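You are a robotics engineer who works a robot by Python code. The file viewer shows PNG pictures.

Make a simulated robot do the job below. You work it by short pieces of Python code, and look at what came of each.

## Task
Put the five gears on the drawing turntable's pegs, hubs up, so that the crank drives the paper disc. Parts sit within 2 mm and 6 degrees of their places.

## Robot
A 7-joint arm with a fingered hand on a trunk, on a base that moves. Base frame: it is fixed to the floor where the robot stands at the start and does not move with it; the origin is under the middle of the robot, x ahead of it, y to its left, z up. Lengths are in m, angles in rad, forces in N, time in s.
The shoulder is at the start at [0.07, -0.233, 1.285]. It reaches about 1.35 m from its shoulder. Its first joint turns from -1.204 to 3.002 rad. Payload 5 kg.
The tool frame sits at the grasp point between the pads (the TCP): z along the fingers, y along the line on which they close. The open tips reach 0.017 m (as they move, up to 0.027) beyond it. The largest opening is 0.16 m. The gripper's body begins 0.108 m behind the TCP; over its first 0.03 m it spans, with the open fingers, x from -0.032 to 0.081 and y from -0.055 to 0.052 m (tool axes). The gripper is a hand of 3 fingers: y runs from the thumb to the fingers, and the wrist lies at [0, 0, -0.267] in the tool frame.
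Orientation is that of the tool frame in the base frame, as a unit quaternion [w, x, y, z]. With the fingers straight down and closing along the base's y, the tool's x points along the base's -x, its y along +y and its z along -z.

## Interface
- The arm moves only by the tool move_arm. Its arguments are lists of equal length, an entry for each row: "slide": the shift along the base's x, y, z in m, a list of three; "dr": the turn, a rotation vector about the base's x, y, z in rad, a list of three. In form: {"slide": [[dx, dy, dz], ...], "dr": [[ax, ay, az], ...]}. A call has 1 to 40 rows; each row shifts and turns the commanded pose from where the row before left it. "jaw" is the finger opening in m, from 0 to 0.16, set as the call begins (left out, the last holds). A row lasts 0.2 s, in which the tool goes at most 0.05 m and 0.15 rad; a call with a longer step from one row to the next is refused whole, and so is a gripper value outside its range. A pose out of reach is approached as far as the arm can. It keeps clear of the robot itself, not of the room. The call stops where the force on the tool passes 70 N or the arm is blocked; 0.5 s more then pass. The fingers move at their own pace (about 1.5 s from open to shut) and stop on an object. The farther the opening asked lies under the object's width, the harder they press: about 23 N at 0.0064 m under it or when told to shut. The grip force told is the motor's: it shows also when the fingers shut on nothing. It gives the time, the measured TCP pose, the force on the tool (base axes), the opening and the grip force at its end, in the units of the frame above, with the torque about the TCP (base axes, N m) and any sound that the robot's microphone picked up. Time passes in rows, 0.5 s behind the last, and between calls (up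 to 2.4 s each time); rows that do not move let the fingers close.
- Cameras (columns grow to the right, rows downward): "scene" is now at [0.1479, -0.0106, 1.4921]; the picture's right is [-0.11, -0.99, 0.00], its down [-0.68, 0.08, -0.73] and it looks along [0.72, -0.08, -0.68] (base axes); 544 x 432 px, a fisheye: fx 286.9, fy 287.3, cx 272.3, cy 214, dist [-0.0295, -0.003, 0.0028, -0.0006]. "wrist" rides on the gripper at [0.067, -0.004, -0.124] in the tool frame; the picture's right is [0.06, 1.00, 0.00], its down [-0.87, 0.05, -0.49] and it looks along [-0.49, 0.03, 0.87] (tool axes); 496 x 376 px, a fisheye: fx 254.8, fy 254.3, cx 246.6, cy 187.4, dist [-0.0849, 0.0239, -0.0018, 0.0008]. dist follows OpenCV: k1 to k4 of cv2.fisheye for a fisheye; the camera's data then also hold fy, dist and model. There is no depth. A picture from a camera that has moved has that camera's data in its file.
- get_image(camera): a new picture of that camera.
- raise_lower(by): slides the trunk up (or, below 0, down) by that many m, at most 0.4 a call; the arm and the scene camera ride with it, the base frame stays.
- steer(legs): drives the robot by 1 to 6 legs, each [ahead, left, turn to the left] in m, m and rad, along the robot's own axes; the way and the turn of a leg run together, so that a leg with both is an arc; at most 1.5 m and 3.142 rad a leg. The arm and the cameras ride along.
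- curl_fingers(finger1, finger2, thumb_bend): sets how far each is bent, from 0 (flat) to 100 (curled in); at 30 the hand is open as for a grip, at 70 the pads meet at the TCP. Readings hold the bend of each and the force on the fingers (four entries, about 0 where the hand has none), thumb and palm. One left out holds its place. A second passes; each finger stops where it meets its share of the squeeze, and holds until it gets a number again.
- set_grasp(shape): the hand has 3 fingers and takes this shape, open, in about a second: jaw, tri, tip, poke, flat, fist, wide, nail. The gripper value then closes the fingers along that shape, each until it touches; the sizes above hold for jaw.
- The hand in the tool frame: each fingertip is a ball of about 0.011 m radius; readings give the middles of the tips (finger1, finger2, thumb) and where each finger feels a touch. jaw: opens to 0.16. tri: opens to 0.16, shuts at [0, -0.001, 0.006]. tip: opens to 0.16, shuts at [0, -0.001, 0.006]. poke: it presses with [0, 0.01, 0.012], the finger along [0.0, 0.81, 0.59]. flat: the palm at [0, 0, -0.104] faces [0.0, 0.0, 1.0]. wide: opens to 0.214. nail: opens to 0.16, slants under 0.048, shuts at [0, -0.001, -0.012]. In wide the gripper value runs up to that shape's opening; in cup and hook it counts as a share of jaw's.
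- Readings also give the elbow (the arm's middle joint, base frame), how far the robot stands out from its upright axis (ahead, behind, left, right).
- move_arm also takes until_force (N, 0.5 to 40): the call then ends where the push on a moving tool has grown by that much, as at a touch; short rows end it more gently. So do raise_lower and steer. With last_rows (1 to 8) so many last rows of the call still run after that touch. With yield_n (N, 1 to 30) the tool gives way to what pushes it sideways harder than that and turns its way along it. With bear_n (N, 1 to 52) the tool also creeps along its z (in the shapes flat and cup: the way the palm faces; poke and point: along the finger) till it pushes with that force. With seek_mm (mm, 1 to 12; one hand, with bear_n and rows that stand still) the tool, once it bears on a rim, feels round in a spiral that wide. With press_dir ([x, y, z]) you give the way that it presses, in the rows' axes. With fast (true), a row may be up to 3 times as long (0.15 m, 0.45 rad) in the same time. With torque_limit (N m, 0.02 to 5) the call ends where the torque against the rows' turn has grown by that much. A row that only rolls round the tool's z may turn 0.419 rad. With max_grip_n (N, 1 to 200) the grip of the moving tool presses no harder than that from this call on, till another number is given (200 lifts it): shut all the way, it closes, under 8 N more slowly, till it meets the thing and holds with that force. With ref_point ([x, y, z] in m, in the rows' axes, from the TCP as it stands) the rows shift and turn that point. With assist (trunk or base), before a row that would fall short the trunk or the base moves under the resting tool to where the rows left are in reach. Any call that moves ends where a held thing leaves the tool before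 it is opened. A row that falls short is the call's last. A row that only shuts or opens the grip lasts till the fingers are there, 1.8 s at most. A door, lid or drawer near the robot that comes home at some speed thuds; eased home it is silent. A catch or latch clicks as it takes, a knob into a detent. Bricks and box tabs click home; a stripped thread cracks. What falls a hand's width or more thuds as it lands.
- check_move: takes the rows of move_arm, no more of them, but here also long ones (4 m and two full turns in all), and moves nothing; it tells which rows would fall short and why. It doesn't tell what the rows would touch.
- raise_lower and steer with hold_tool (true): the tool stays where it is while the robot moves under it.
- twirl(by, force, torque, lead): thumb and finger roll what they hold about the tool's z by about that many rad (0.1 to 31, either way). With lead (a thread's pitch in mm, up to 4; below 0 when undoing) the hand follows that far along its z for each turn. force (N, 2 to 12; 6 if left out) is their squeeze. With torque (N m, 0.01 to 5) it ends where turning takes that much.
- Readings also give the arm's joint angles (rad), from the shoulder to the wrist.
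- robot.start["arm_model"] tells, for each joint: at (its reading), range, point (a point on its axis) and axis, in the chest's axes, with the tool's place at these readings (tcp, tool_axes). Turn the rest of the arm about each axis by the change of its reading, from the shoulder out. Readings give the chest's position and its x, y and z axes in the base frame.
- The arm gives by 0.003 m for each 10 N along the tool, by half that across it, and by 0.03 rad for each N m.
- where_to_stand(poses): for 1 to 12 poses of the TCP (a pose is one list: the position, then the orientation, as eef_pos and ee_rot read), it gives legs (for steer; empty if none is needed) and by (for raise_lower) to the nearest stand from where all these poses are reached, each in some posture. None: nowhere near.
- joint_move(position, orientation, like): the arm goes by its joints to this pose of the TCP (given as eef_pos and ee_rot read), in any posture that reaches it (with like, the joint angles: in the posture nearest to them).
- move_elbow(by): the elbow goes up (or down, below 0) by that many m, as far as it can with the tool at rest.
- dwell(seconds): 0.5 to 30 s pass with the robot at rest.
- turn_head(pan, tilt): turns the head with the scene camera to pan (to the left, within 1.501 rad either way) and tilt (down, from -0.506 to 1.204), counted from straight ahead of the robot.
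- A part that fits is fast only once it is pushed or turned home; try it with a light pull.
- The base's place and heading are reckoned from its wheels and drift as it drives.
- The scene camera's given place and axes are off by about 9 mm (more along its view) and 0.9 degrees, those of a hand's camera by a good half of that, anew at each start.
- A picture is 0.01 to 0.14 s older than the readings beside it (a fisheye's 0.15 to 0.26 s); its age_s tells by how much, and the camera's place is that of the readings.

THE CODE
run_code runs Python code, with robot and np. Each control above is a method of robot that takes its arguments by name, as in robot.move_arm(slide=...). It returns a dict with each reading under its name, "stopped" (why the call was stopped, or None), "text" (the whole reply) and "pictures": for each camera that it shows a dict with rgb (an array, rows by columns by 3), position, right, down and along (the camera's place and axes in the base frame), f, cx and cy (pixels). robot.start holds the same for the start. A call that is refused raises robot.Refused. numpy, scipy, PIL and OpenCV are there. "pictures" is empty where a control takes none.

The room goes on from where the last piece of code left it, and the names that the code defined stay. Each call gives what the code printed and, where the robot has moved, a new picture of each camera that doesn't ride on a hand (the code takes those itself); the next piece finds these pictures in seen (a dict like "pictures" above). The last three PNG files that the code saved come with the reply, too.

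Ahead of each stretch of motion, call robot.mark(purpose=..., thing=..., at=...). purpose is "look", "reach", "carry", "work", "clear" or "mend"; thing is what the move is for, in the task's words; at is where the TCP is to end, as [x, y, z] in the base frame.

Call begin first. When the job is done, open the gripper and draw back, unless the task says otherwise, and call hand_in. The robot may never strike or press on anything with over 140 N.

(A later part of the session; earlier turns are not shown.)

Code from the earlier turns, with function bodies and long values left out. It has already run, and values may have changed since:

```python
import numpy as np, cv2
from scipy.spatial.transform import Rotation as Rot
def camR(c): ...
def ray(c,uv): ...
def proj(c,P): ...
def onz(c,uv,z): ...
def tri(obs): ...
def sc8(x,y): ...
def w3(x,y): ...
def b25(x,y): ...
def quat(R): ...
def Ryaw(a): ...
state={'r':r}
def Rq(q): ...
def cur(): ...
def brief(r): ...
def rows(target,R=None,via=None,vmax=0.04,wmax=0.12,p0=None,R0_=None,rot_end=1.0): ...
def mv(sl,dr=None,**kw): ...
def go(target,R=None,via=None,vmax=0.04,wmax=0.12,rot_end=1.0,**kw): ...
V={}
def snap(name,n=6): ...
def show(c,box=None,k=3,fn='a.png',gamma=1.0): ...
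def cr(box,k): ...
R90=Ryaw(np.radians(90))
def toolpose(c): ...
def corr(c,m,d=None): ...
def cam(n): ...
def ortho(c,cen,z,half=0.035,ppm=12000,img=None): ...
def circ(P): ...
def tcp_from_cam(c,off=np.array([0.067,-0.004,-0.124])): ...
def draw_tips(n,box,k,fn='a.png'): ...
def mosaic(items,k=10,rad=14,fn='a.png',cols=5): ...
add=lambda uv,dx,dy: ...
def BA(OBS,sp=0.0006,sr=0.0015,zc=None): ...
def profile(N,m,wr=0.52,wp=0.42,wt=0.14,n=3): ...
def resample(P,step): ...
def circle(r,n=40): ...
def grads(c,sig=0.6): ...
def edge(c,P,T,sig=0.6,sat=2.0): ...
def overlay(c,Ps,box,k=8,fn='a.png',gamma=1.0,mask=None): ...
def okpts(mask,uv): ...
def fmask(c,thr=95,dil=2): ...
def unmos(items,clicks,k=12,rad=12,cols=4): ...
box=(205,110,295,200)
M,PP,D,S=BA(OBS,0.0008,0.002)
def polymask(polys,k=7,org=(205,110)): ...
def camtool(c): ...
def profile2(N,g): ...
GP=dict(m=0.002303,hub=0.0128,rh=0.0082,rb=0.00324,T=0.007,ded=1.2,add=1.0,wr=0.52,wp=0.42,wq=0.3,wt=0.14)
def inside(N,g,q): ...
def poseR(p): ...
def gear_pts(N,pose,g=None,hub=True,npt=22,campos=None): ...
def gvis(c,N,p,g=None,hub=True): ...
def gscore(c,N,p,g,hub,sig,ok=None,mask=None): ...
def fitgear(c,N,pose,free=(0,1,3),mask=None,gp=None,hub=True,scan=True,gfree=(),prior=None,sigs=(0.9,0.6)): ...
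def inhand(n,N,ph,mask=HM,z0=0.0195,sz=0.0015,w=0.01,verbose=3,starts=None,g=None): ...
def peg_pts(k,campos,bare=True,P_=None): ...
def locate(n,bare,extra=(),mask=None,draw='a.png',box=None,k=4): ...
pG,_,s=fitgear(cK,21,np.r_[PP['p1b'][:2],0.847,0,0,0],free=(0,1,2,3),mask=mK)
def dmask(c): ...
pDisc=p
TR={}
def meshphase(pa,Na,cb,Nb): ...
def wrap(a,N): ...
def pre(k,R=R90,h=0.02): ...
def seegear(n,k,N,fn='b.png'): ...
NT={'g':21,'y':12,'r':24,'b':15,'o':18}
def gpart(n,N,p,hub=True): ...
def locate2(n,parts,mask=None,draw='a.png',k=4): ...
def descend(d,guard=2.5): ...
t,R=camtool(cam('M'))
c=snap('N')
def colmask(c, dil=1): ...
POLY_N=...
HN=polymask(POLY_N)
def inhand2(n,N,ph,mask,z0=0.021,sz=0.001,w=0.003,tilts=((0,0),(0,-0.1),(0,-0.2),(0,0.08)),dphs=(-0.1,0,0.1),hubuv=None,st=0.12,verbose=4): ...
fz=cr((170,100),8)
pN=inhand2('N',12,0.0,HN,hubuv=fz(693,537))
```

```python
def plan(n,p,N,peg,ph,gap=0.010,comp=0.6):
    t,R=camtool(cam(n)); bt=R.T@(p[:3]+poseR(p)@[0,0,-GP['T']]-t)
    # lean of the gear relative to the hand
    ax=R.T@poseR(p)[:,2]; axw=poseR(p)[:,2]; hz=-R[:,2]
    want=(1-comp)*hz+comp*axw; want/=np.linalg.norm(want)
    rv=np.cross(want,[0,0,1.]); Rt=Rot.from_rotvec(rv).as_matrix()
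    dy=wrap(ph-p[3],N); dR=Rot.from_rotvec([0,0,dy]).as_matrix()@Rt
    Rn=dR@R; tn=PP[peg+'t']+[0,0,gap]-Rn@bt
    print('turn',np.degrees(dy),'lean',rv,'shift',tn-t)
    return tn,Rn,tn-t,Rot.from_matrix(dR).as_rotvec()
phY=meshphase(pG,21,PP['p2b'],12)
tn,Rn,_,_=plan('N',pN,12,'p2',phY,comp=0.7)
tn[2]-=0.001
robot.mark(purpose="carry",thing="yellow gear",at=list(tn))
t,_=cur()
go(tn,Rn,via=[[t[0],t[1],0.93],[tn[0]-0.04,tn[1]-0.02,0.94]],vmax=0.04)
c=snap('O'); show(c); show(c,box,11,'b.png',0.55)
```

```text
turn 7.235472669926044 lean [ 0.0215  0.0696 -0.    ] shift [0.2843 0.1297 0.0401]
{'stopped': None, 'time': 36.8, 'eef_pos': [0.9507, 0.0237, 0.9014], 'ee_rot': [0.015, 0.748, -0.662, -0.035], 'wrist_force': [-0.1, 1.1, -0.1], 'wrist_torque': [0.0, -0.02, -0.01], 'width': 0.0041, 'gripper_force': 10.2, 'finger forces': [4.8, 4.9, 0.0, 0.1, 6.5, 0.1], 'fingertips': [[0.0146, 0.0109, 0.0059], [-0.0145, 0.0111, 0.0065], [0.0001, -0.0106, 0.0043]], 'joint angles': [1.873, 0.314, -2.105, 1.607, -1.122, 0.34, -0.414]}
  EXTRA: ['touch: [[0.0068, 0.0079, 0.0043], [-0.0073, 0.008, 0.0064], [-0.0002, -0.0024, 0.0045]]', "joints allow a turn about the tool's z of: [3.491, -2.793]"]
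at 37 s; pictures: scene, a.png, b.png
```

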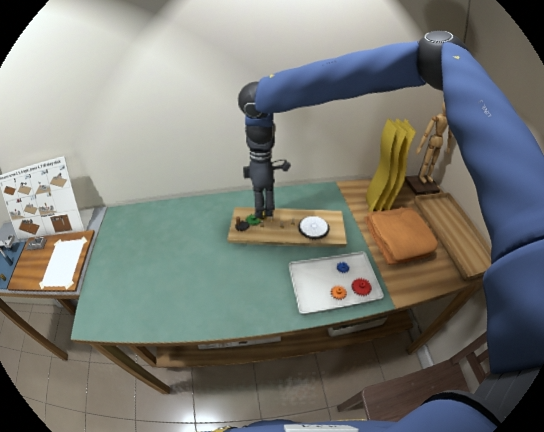

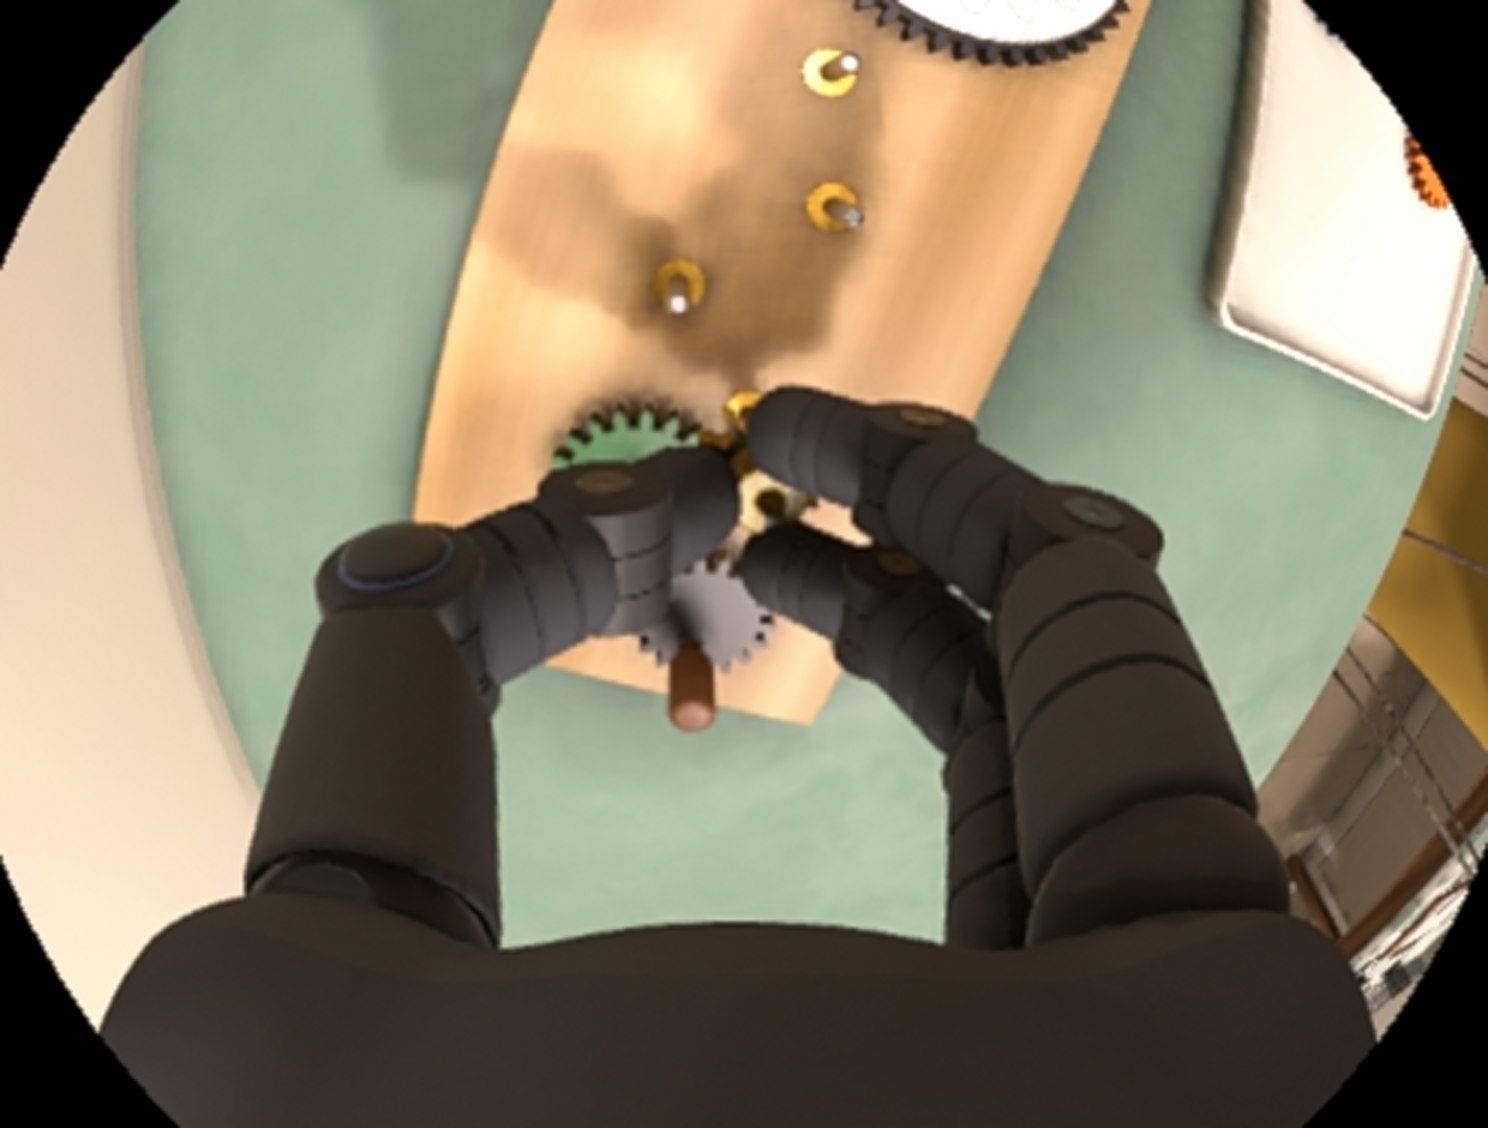

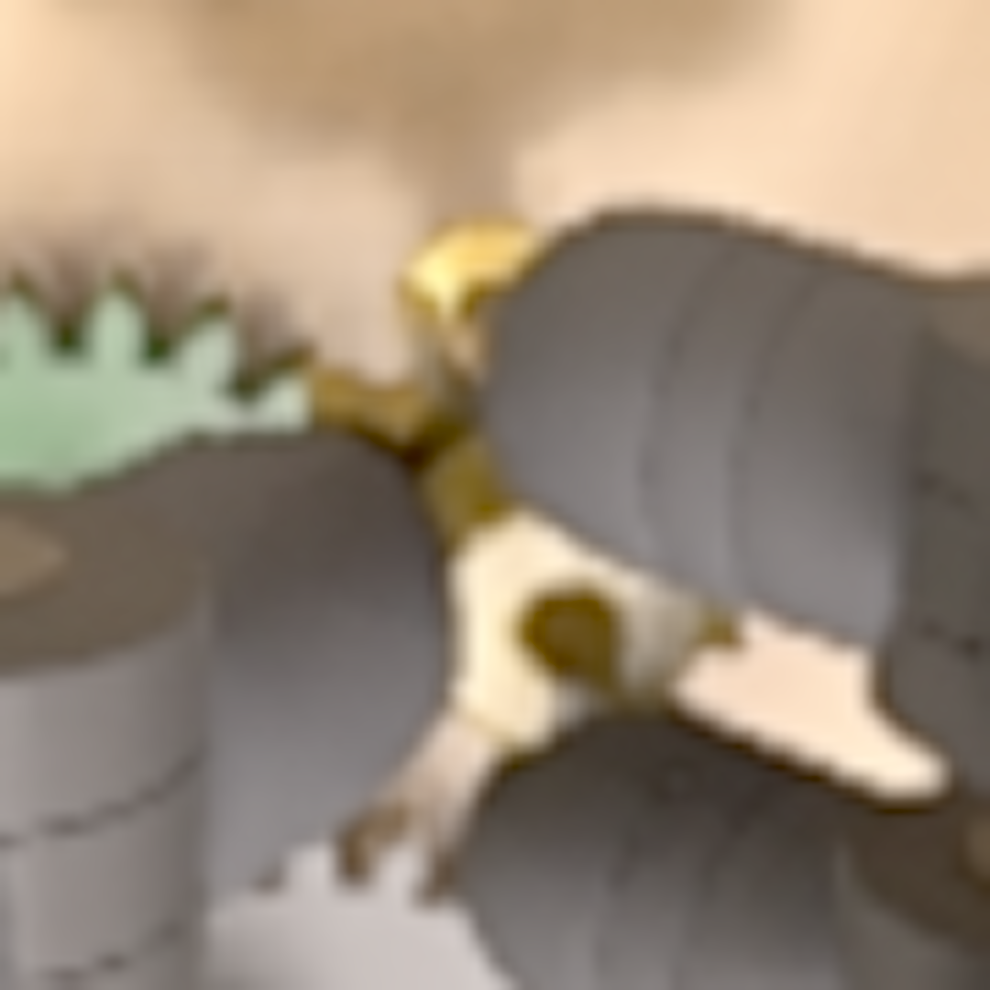

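```python
def transfer(p,n1,n2):
    c1,c2=cam(n1),cam(n2); Rr=camR(c2)@camR(c1).T
    x=c2['position']+Rr@(p[:3]-c1['position']); Rg=Rr@poseR(p)
    rv=np.cross([0,0,1.],Rg[:,2]); rv*=np.arcsin(np.linalg.norm(rv))/max(np.linalg.norm(rv),1e-12)
    Rz=Rot.from_rotvec(rv).as_matrix().T@Rg
    return np.r_[x,np.arctan2(Rz[1,0],Rz[0,0]),rv[:2]]
mO=colmask(V['O'])&polymask(POLY_N+[[(200,170),(330,170),(330,600),(200,600)]])
locate('O',['p3','p4','p5'],extra=[gpart('O',21,pG)],mask=mO,k=5)
pO=transfer(pN,'N','O'); print(pO,'bottom',pO[:3]+poseR(pO)@[0,0,-GP['T']],PP['p2t'])
pg2,_,s=fitgear(cam('O'),21,pG,free=(3,),mask=mO,scan=False); print('green',pg2,s)
overlay(cam('O'),[gvis(cam('O'),12,pO),peg_pts('p2',cam('O')['position'])[0]],box,11,'b.png',0.55,HN);
```

```text
O d [ 0.6213 -0.3492 -0.1429 -0.9155 -0.5657 -2.6309] score 0.6536246551101448 450
[ 0.9446  0.0242  0.8816  0.1431 -0.0004 -0.0303] bottom [0.9448 0.0242 0.8742] [0.944  0.0247 0.8632]
green [0.9716 0.0517 0.8467 0.2365 0.     0.    ] 0.7759811081302423
at 37 s; pictures: a.png, b.png
```

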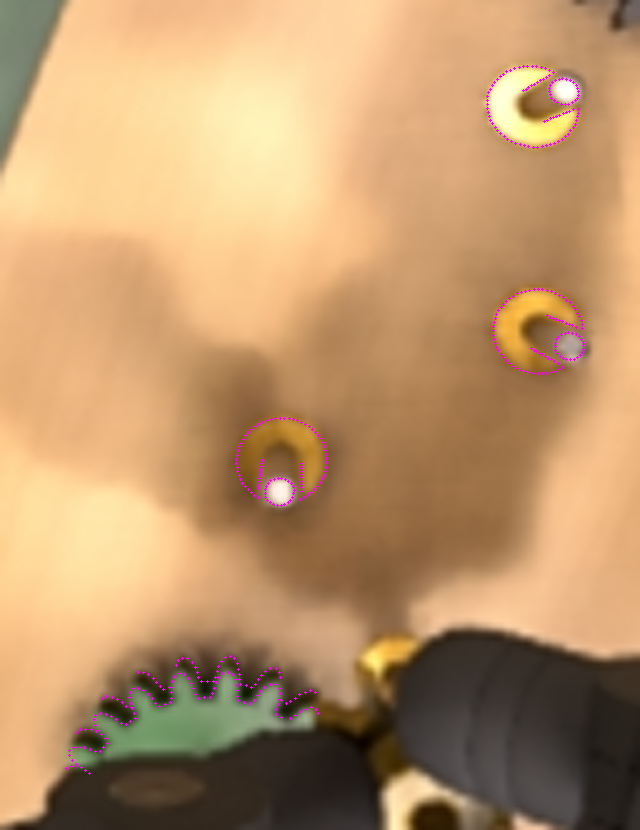

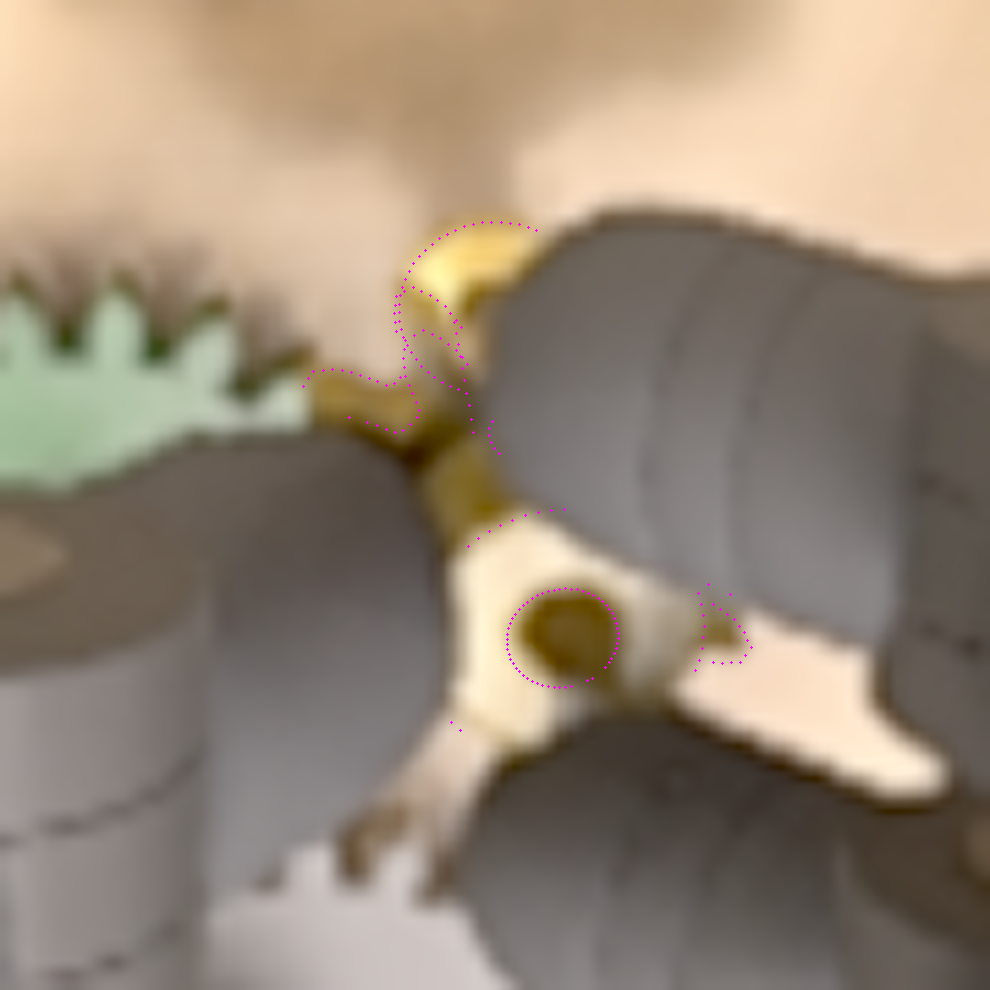

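```python
def insert(dx,dy,gap,after=(0,0),dyaw=0,guard=3.5,extra=0.0012):
    first=gap-0.002
    sl=[[dx/2,dy/2,-first*0.3]]*2+[[0,0,-first*0.2]]*2+[[0,0,-0.0015]]*4
    rest=0.0236-0.004+extra; n=10
    sl+=[[after[0]/4,after[1]/4,-rest/n]]*4+[[0,0,-rest/n]]*(n-4)
    dr=[[0,0,dyaw/2]]*2+[[0,0,0]]*(len(sl)-2)
    return mv(sl,dr,until_force=guard)
robot.mark(purpose="carry",thing="yellow gear",at=[0.95,0.0242,0.867])
insert(-0.0008,0.0004,0.011,after=(0.0005,0),dyaw=0.005)
c=snap('P'); show(c); show(c,box,9,'b.png',0.6)
```

```text
{'stopped': "stopped in row 13: the force on the tool changed by as much as was asked; the commanded pose now lies on the row's line, as far along as the tool got", 'time': 39.8, 'eef_pos': [0.9489, 0.0269, 0.8793], 'ee_rot': [0.016, 0.751, -0.659, -0.034], 'wrist_force': [0.5, -1.0, -1.7], 'wrist_torque': [0.01, -0.04, 0.0], 'width': 0.004, 'gripper_force': 9.9, 'finger forces': [5.9, 4.8, 0.0, 0.0, 6.4, 0.0], 'fingertips': [[0.0146, 0.0109, 0.0059], [-0.0145, 0.0111, 0.0065], [0.0001, -0.0106, 0.0043]], 'joint angles': [1.845, 0.307, -2.11, 1.599, -1.11, 0.319, -0.424]}
  EXTRA: ['touch: [[0.0084, 0.0078, 0.0063], [-0.0074, 0.0073, 0.0061], [-0.0002, -0.0021, 0.005]]', "joints allow a turn about the tool's z of: [3.491, -2.793]", "stopped in row 13: the force on the tool changed by as much as was asked; the commanded pose now lies on the row's line, as far along as the tool got"]
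at 40 s; pictures: scene, a.png, b.png
```

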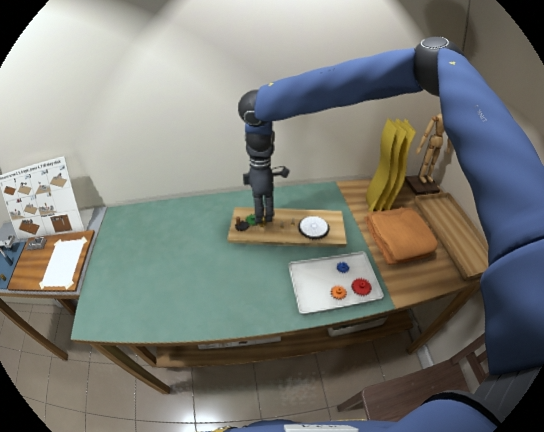

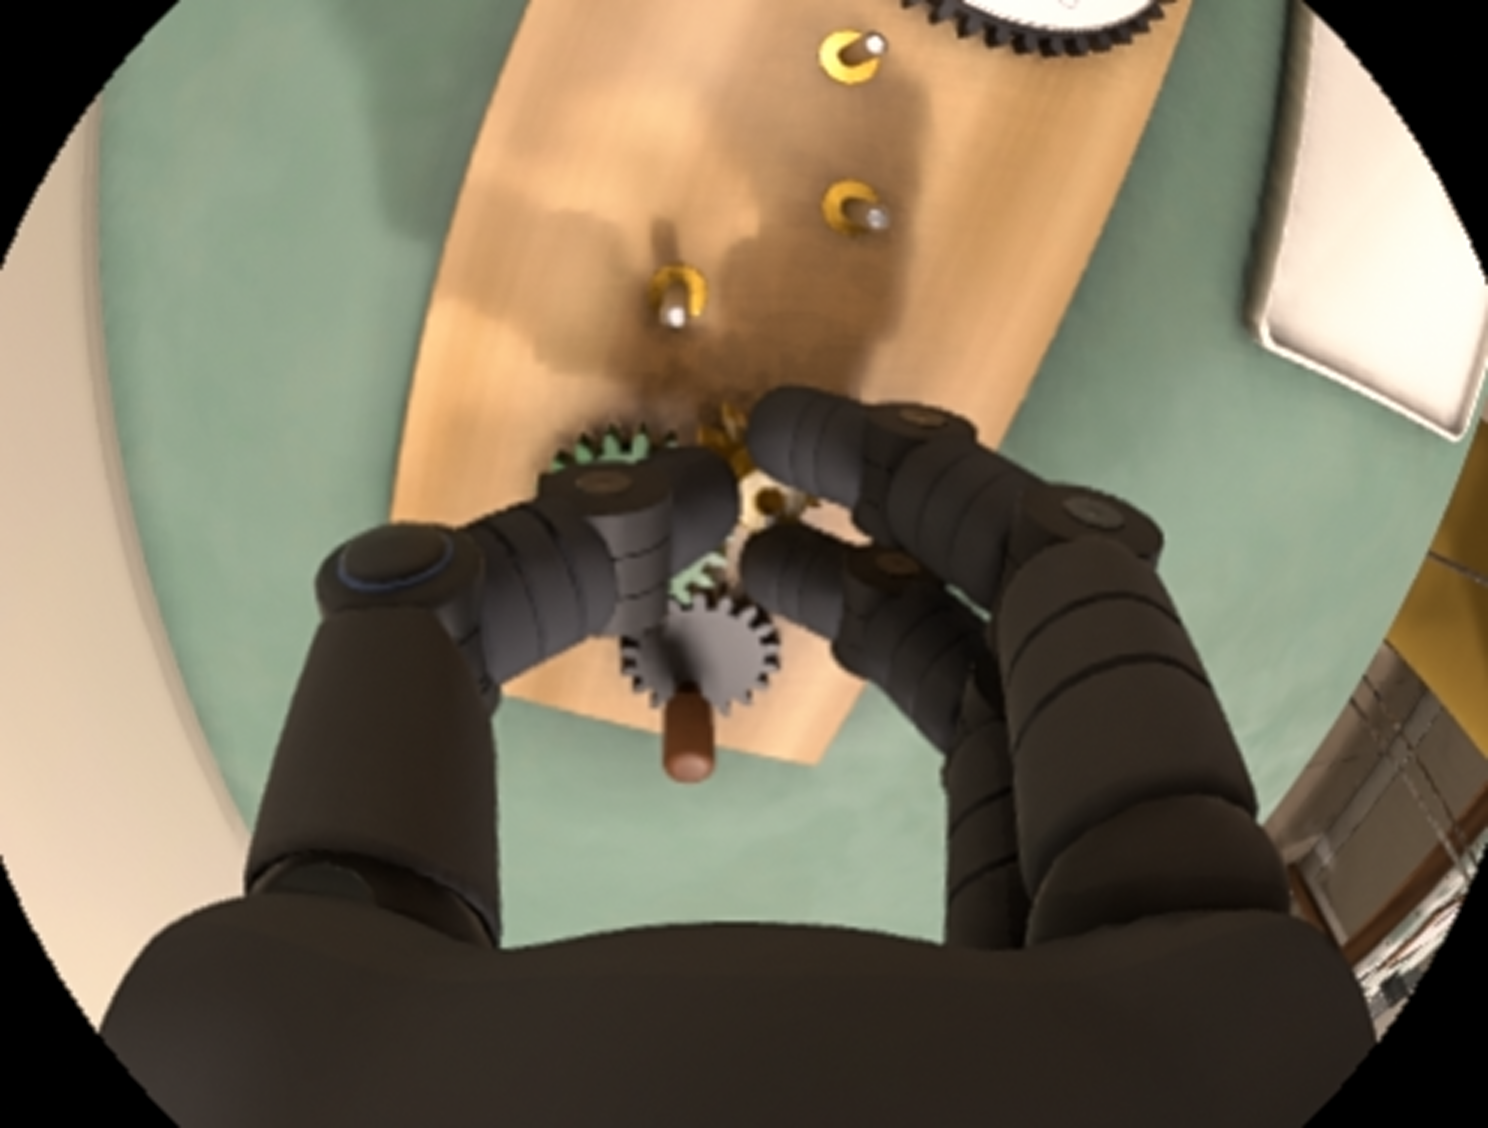

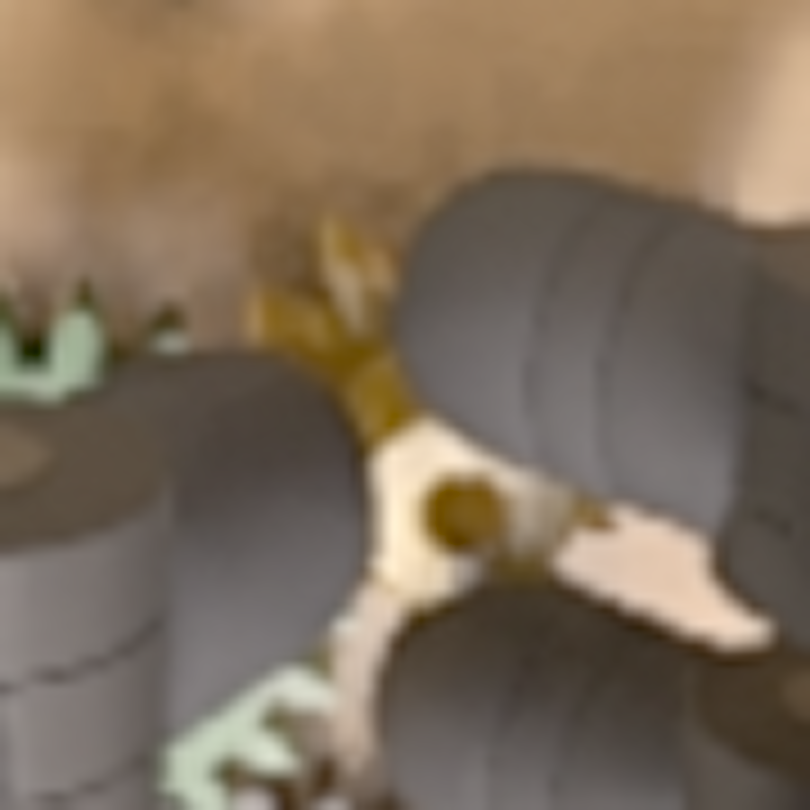

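```python
mP=colmask(V['P'])&polymask(POLY_N+[[(200,170),(330,170),(330,440),(200,440)]])
locate('P',['p3','p4','p5'],extra=[gpart('P',21,pG)],mask=mP,k=4)
print(camtool(cam('O'))[0],camtool(cam('P'))[0])
pP=inhand2('P',12,0.15,HN,hubuv=cr((205,110),9)(464,514),tilts=((0,0),(-0.05,-0.03)),dphs=(-0.05,0.05))
print('hub top',pP[:3]+poseR(pP)@[0,0,GP['hub']],PP['p2t'])
pC,_,s=fitgear(cam('P'),18,[0.9472,0.0903,0.847,0,0,0],free=(0,1,3),mask=fmask(cam('P'),70,1),hub=False); print('crank',pC,s,'green wanted',meshphase(pC,18,PP['p1b'],21))
overlay(cam('P'),[gvis(cam('P'),12,pP)],box,11,'b.png',0.55,HN);
```

```text
P d [ 0.3911 -1.2491  0.449  -1.3956 -1.1646 -2.6489] score 0.640012478394565 442
[0.9512 0.0246 0.9031] [0.9505 0.0269 0.881 ]
P 0.6464 [ 0.9442  0.0257  0.8599  0.1522 -0.0187 -0.0217] tool [0.0012 0.005  0.0215] bottom [0.9443 0.0255 0.8525]
P 0.6455 [ 0.944   0.0257  0.8598  0.1572 -0.0192 -0.0107] tool [0.0012 0.0051 0.0215] bottom [0.9441 0.0255 0.8524]
P 0.643 [ 0.9442  0.0257  0.8599  0.1521 -0.019  -0.0217] tool [0.0012 0.005  0.0215] bottom [0.9443 0.0255 0.8525]
P 0.6429 [ 0.944   0.0257  0.8598  0.1571 -0.0188 -0.0118] tool [0.0012 0.0051 0.0215] bottom [0.9441 0.0255 0.8524]
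hub top [0.9439 0.0259 0.8725] [0.944  0.0247 0.8632]
crank [0.9473 0.0904 0.847  0.0008 0.     0.    ] 0.5789951110982132 green wanted 0.19741589516606095
at 40 s; pictures: a.png, b.png
```

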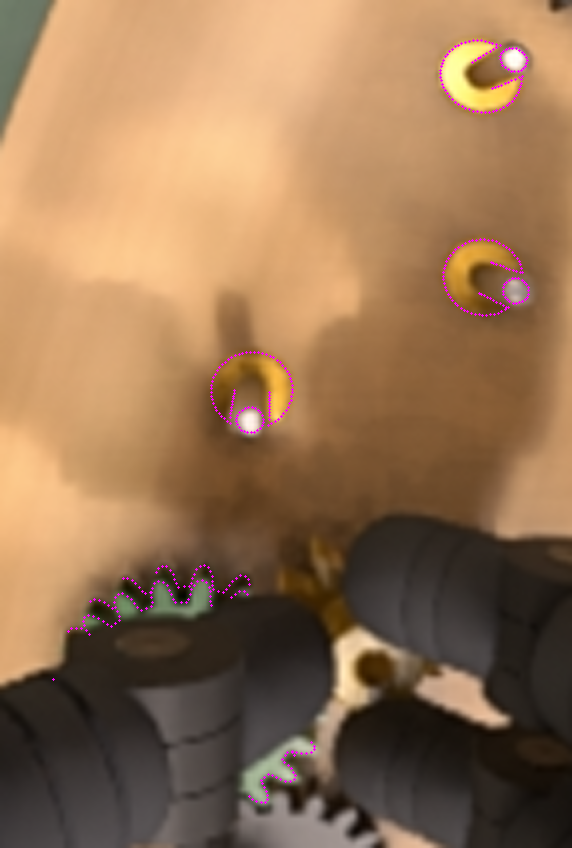

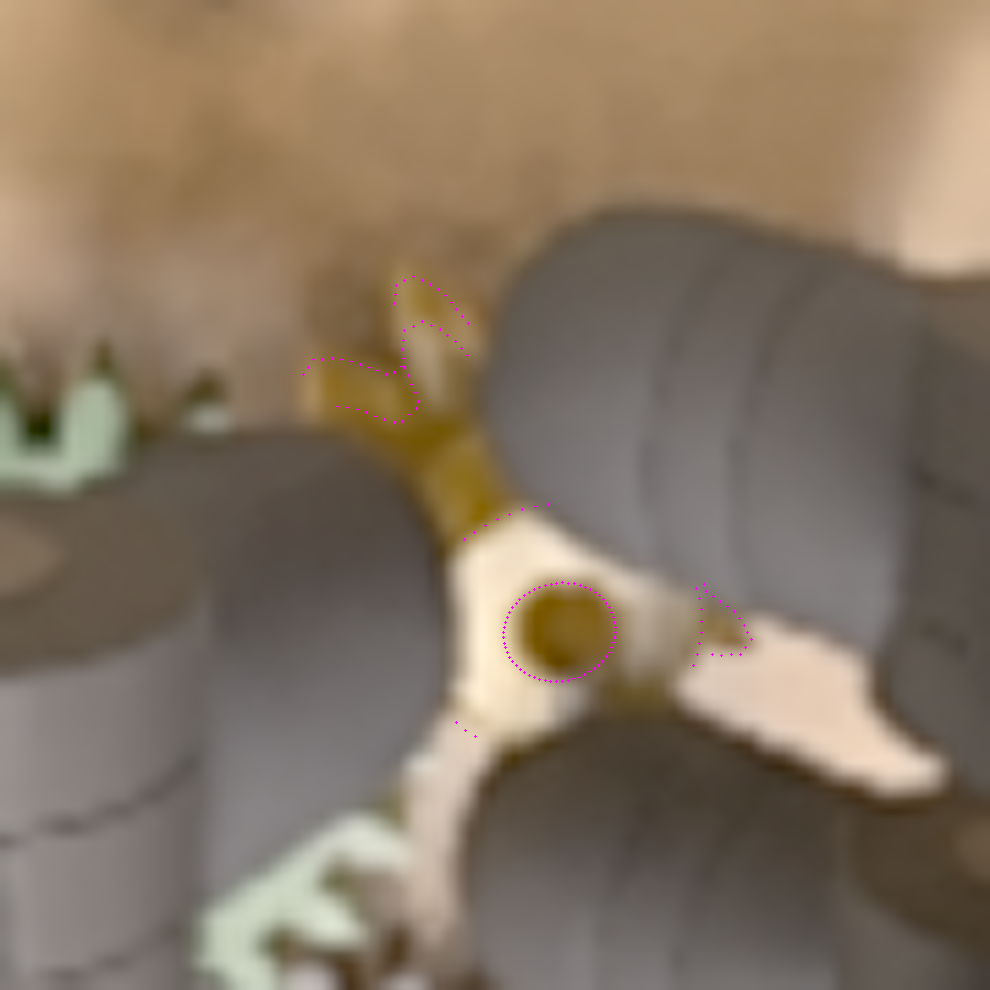

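```python
mv([[0.0001,-0.0006,-0.001]]*2+[[0,0,-0.002]]*4+[[0,0,-0.0013]]*3,until_force=5)
c=snap('Q'); show(c); show(c,box,9,'b.png',0.6)
```

```text
{'stopped': None, 'time': 41.9, 'eef_pos': [0.9501, 0.0253, 0.8661], 'ee_rot': [0.015, 0.751, -0.659, -0.035], 'wrist_force': [0.2, 3.2, 0.6], 'wrist_torque': [-0.01, 0.03, -0.04], 'width': 0.0039, 'gripper_force': 10.1, 'finger forces': [4.8, 8.0, 0.1, 0.0, 7.5, 0.0], 'fingertips': [[0.0149, 0.0093, 0.0046], [-0.0145, 0.0111, 0.0065], [0.0001, -0.0106, 0.0043]], 'joint angles': [1.829, 0.307, -2.114, 1.593, -1.101, 0.307, -0.428]}
  EXTRA: ['touch: [[0.0073, 0.0067, 0.0057], [-0.0088, 0.0065, 0.0067], [-0.0008, -0.0018, 0.005]]', "joints allow a turn about the tool's z of: [3.491, -2.793]"]
at 42 s; pictures: scene, a.png, b.png
```

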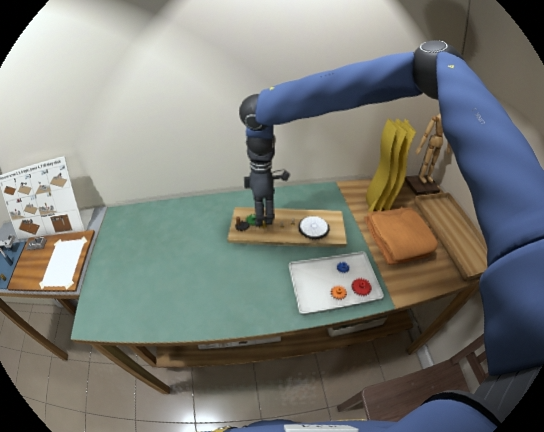

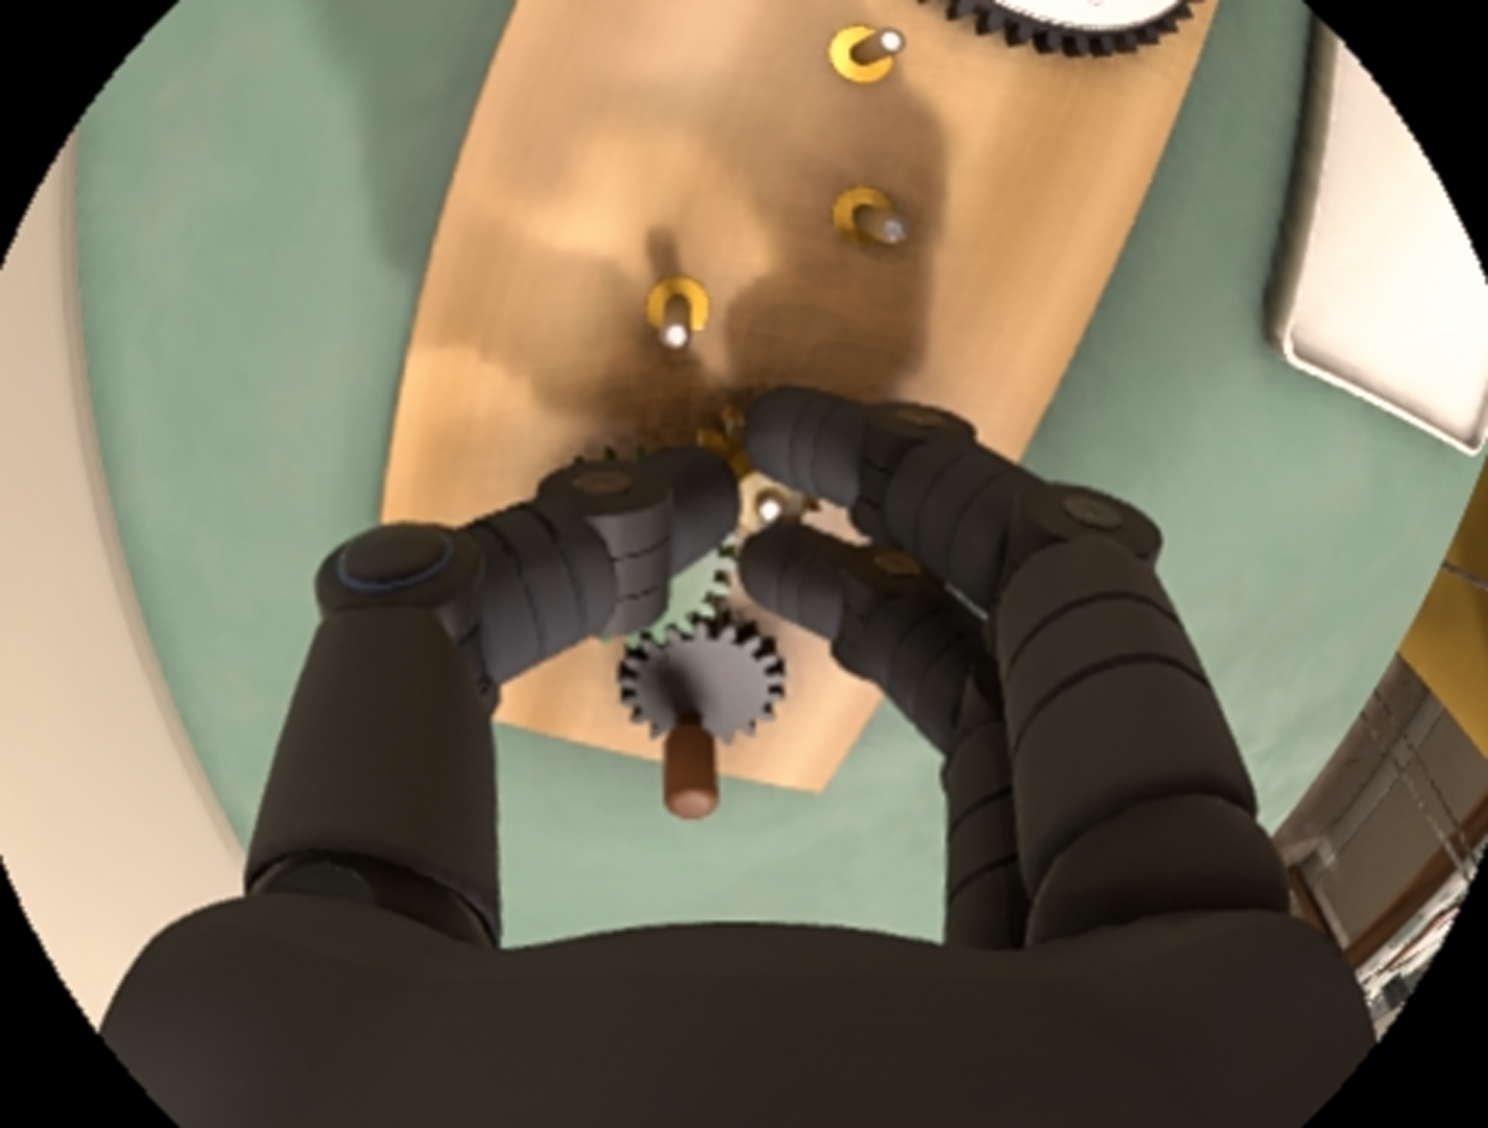

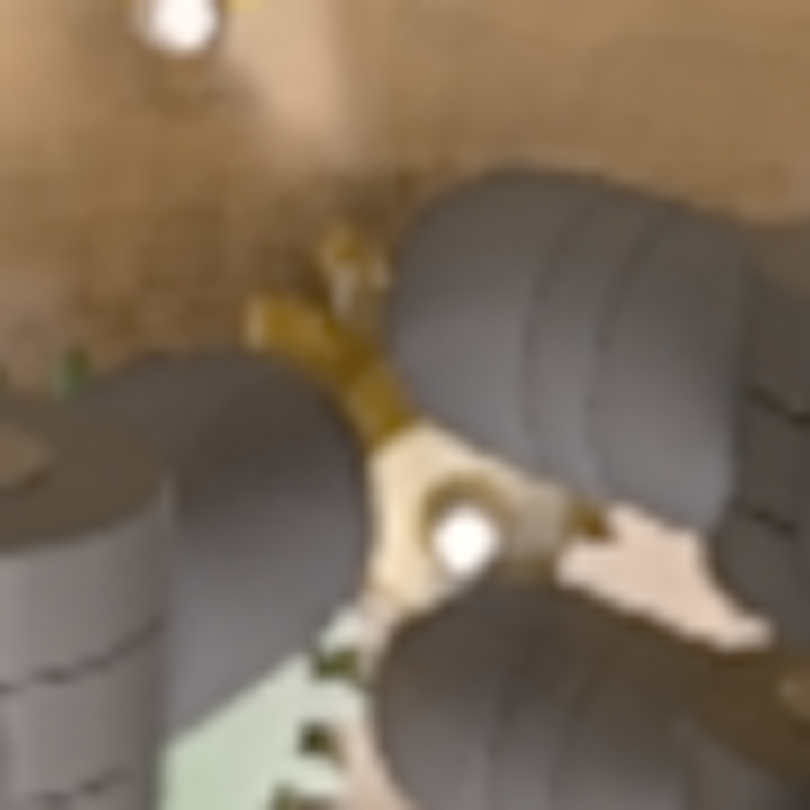

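```python
def release(to,R=R90,jaw=0.011):
    t,_=cur()
    sl,dr=rows(to,R,via=[[t[0],t[1],0.92]],vmax=0.03,p0=t+[0,0,0.012])
    return mv([[0,0,0],[0,0,0],[0,0,0.004],[0,0,0.008]]+sl,[[0,0,0]]*4+dr,jaw=jaw)
robot.mark(purpose="clear",thing="yellow gear",at=[0.93,-0.055,0.915])
release([0.93,-0.055,0.915])
c=snap('R'); show(c)
```

```text
{'stopped': None, 'time': 44.8, 'eef_pos': [0.9287, -0.0569, 0.9165], 'ee_rot': [0.003, -0.706, 0.708, 0.001], 'wrist_force': [-0.1, -0.1, 0.5], 'wrist_torque': [0.0, 0.04, -0.01], 'width': 0.011, 'gripper_force': 0.1, 'finger forces': [0.0, 0.0, 0.1, 0.0, 0.0, 0.0], 'fingertips': [[0.014, 0.0158, 0.006], [-0.0145, 0.0164, 0.0065], [0.0005, -0.0171, 0.004]], 'joint angles': [1.911, 0.464, -2.105, 1.765, -1.141, 0.22, -0.298]}
  EXTRA: ["joints allow a turn about the tool's z of: [3.316, -2.793]"]
at 45 s; pictures: scene, a.png
```

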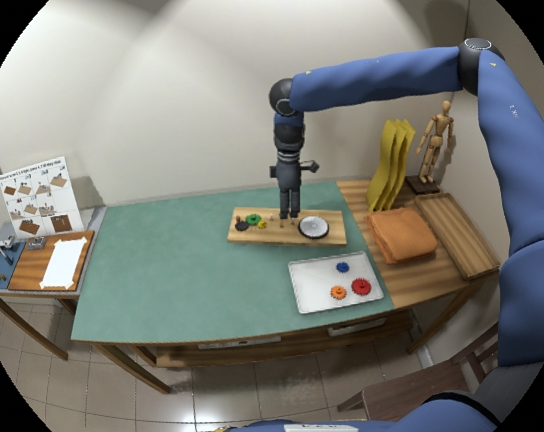

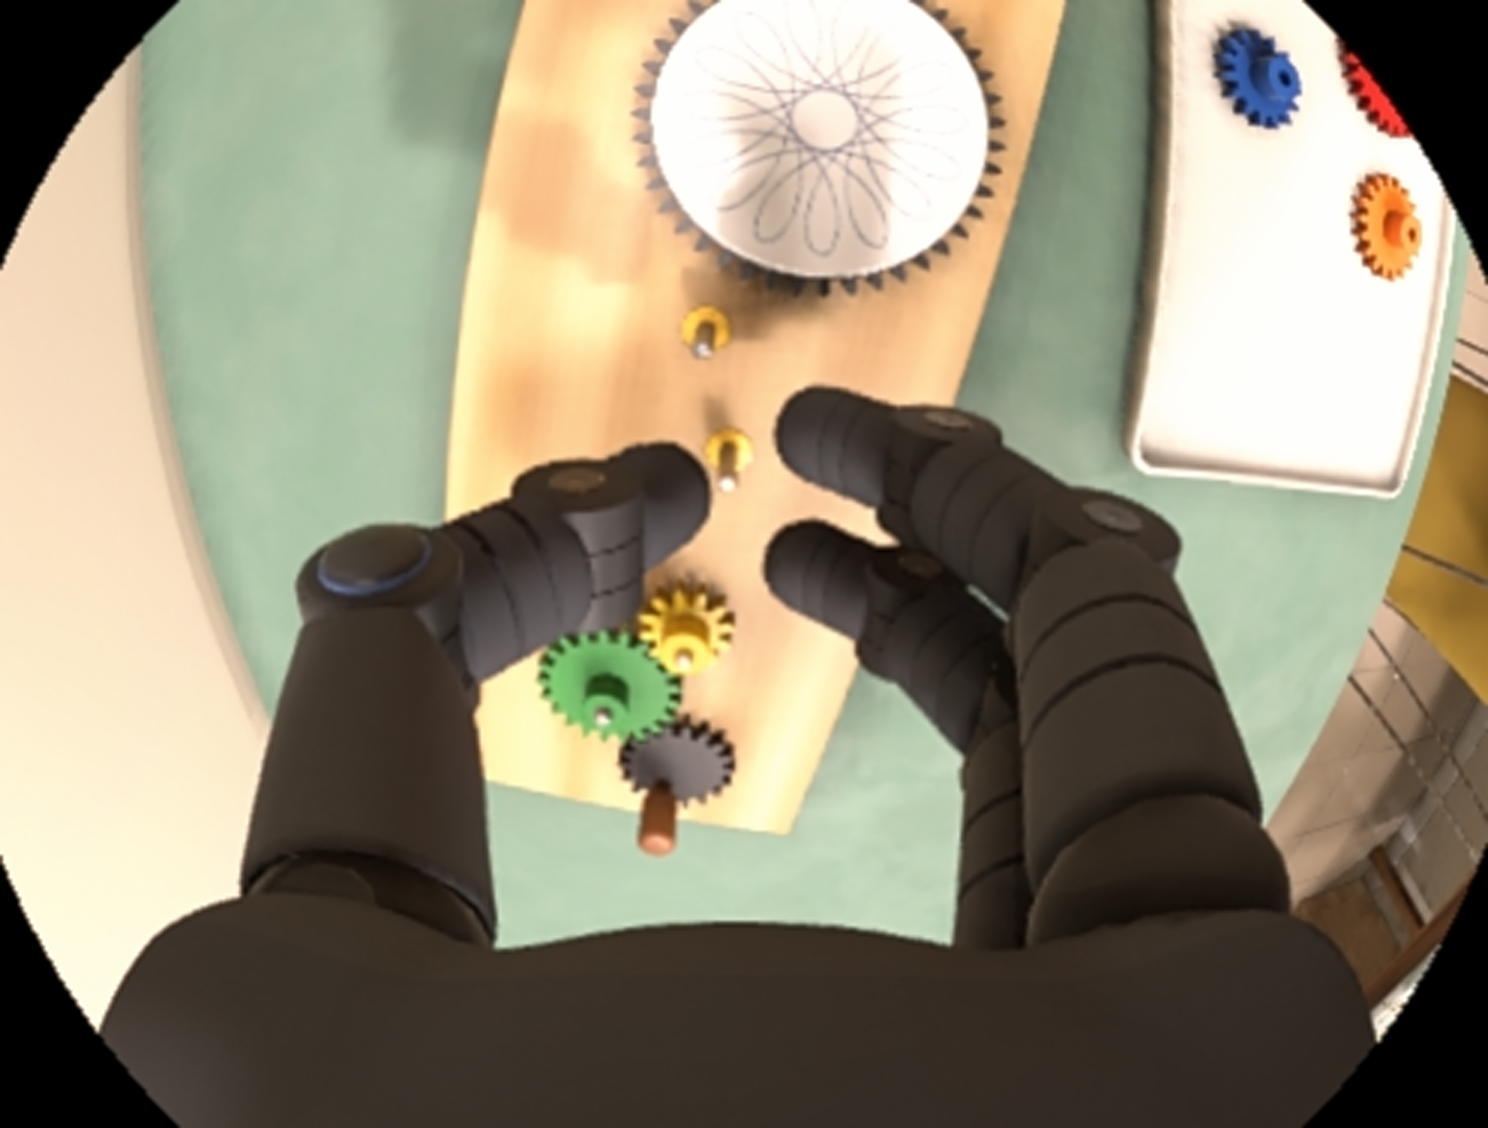

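```python
mR=fmask(V['R'],70,1)&polymask([[(-200,330),(0,305),(230,255),(240,450),(90,700),(-200,900)]])
locate('R',['p4','p5'],extra=[gpart('R',21,pG),gpart('R',18,pC,False)],mask=mR,draw=None)
cR=cam('R')
pY,_,s=fitgear(cR,12,np.r_[PP['p2b'][:2],0.8468,0,0,0],free=(2,3),mask=mR); print('yellow',pY,s)
pG,_,s=fitgear(cR,21,np.r_[PP['p1b'][:2],0.8468,0,0,0],free=(2,3),mask=mR); print('green',pG,s)
pDisc,_,s=fitgear(cR,42,pDisc,free=(0,1,3),mask=dmask(cR),hub=False); print('disc',pDisc,s,np.linalg.norm(pDisc[:2]-PP['p5b'][:2]))
overlay(cR,[gvis(cR,12,pY),gvis(cR,21,pG),gvis(cR,18,pC,hub=False)],(170,180,260,290),9,'a.png',0.8)
overlay(cR,[gvis(cR,42,pDisc,hub=False)],(200,0,345,125),8,'b.png',0.8)
# paper disc radius and height
best=[]
for z in np.arange(0.848,0.858,0.0005):
    for rr in np.arange(0.042,0.048,0.00025):
        p,tt=circle(rr,120); P=np.c_[p+pDisc[:2],np.full(120,z)];T=np.c_[tt,np.zeros(120)]
        sc_=0
        for n in 'ABHR':
            e,uv=edge(cam(n),P,T,0.7,6.0); sc_+=e[okpts(np.ones((376,496),bool),uv)].mean()
        best.append((sc_,z,rr))
print(sorted(best)[-3:])
pa,Na=pY,12
for k,N,pk in [('r',24,'p3'),('b',15,'p4'),('o',18,'p5')]:
    ph=meshphase(pa,Na,PP[pk+'b'],N); print(k,ph,'turn',np.degrees(wrap(ph-TR[k][3],N))); pa,Na=np.r_[PP[pk+'b'],ph],N
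print('orange by disc',meshphase(pDisc,42,PP['p5b'],18),'mismatch deg',np.degrees(wrap(meshphase(pDisc,42,PP['p5b'],18)-ph,18)))
```

```text
R d [ 0.1236  1.2488  0.559   1.7267 -0.5036 -1.9462] score 0.587049535228485 819
yellow [0.944  0.0247 0.8472 0.1804 0.     0.    ] 0.653522102923812
green [0.9713 0.0513 0.8473 0.224  0.     0.    ] 0.5996774829966649
disc [ 0.9139 -0.1375  0.847   0.0042  0.      0.    ] 0.6311409270966967 0.06968536322157165
[(np.float64(1.8087727128183422), np.float64(0.8509999999999996), np.float64(0.044000000000000004)), (np.float64(1.81295034253015), np.float64(0.8519999999999995), np.float64(0.044000000000000004)), (np.float64(1.8287151365384569), np.float64(0.8514999999999996), np.float64(0.044000000000000004))]
r 0.21324422333937332 turn -2.237969018580886
b 0.3611031289406695 turn 2.945582233240149
o 0.1799611025291819 turn 3.617220722238295
orange by disc 0.1931205571301151 mismatch deg 0.7539812093274858
at 45 s; pictures: a.png, b.png
```

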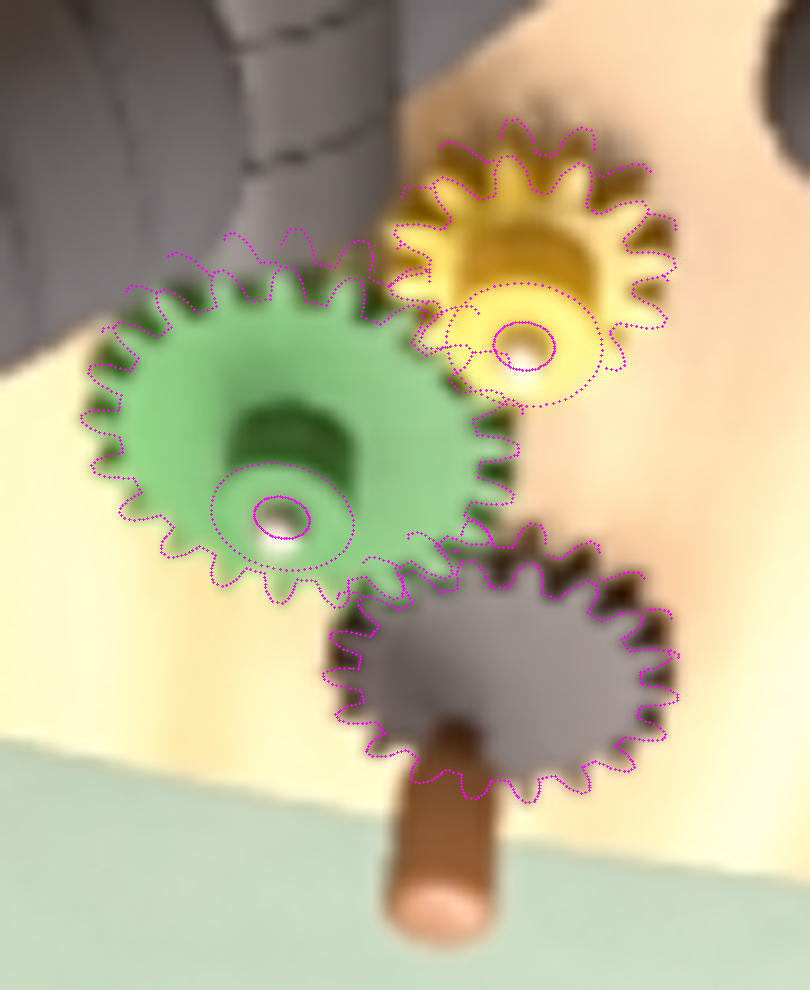

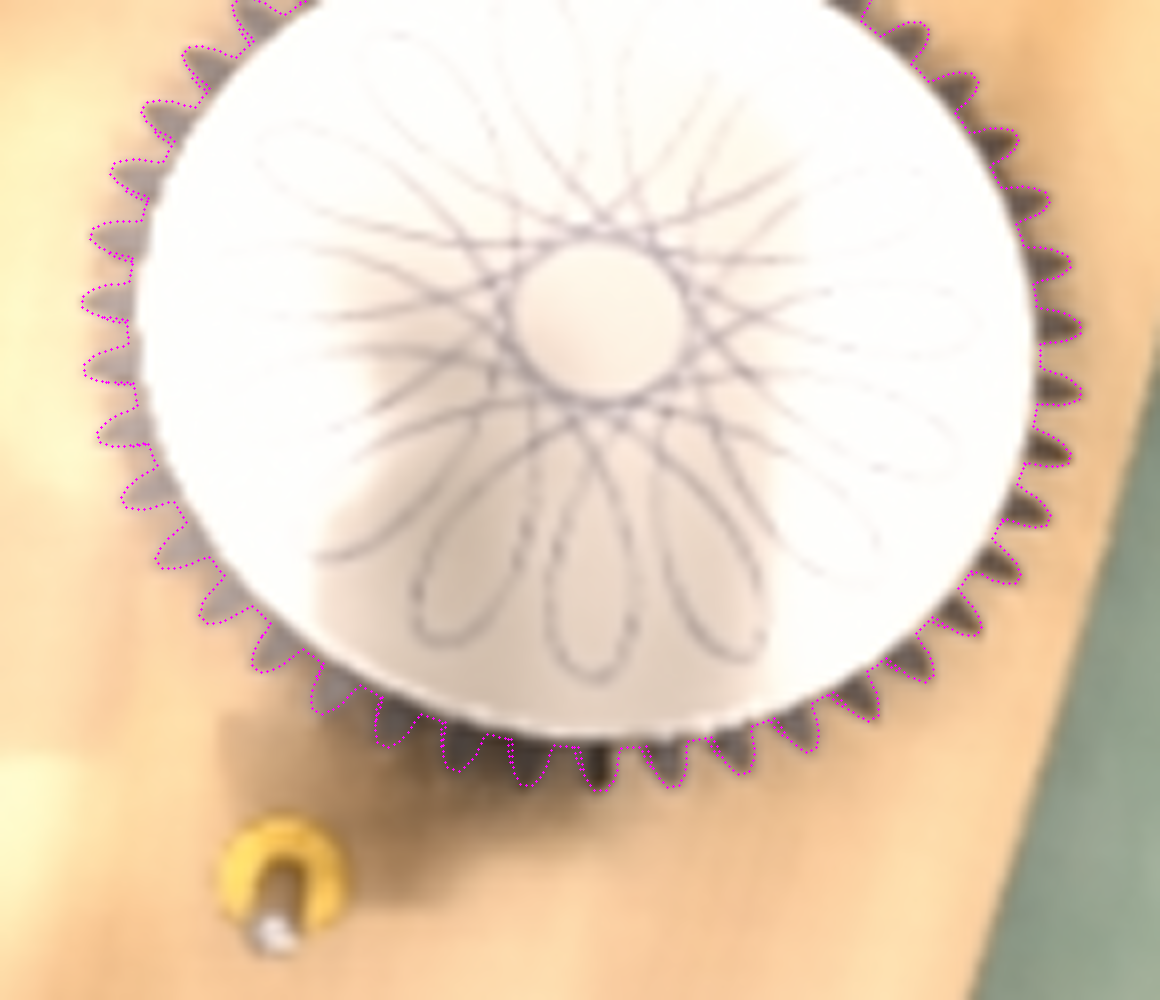

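```python
GOFF=np.array([0.0013,0.003,0.0222])
tg=pre('r',h=0.018)-[0,0,0.001]
robot.mark(purpose="reach",thing="red gear",at=list(pre('r',h=0)))
go(tg,R90,via=[[0.76,-0.19,0.925],[tg[0],tg[1],0.925],[tg[0],tg[1],0.90]],jaw=0.017)
c=snap('S'); show(c)
pS=seegear('S','r',24)
```

```text
{'stopped': None, 'time': 47.4, 'eef_pos': [0.6898, -0.2313, 0.8673], 'ee_rot': [-0.003, -0.707, 0.707, -0.002], 'wrist_force': [0.2, 0.0, -0.4], 'wrist_torque': [0.0, -0.03, -0.01], 'width': 0.0165, 'gripper_force': 0.1, 'finger forces': [0.0, 0.1, 0.0, 0.1, 0.0, 0.1], 'fingertips': [[0.0146, 0.0188, 0.0071], [-0.0153, 0.0197, 0.0067], [-0.0002, -0.0199, 0.0046]], 'joint angles': [1.953, 0.909, -2.22, 2.332, -1.175, -0.065, -0.234]}
  EXTRA: ["joints allow a turn about the tool's z of: [3.142, -2.793]"]
z fixed [ 0.6859 -0.2324  0.8304  0.2562  0.      0.    ] 0.564 tool [0.0033 0.0034 0.038 ]
z free  [ 0.6859 -0.2314  0.8274  0.254   0.      0.    ] 0.575 tool [0.0023 0.0034 0.041 ] tcp by cam [ 0.6893 -0.2292  0.8684]
at 47 s; pictures: scene, a.png, b.png
```

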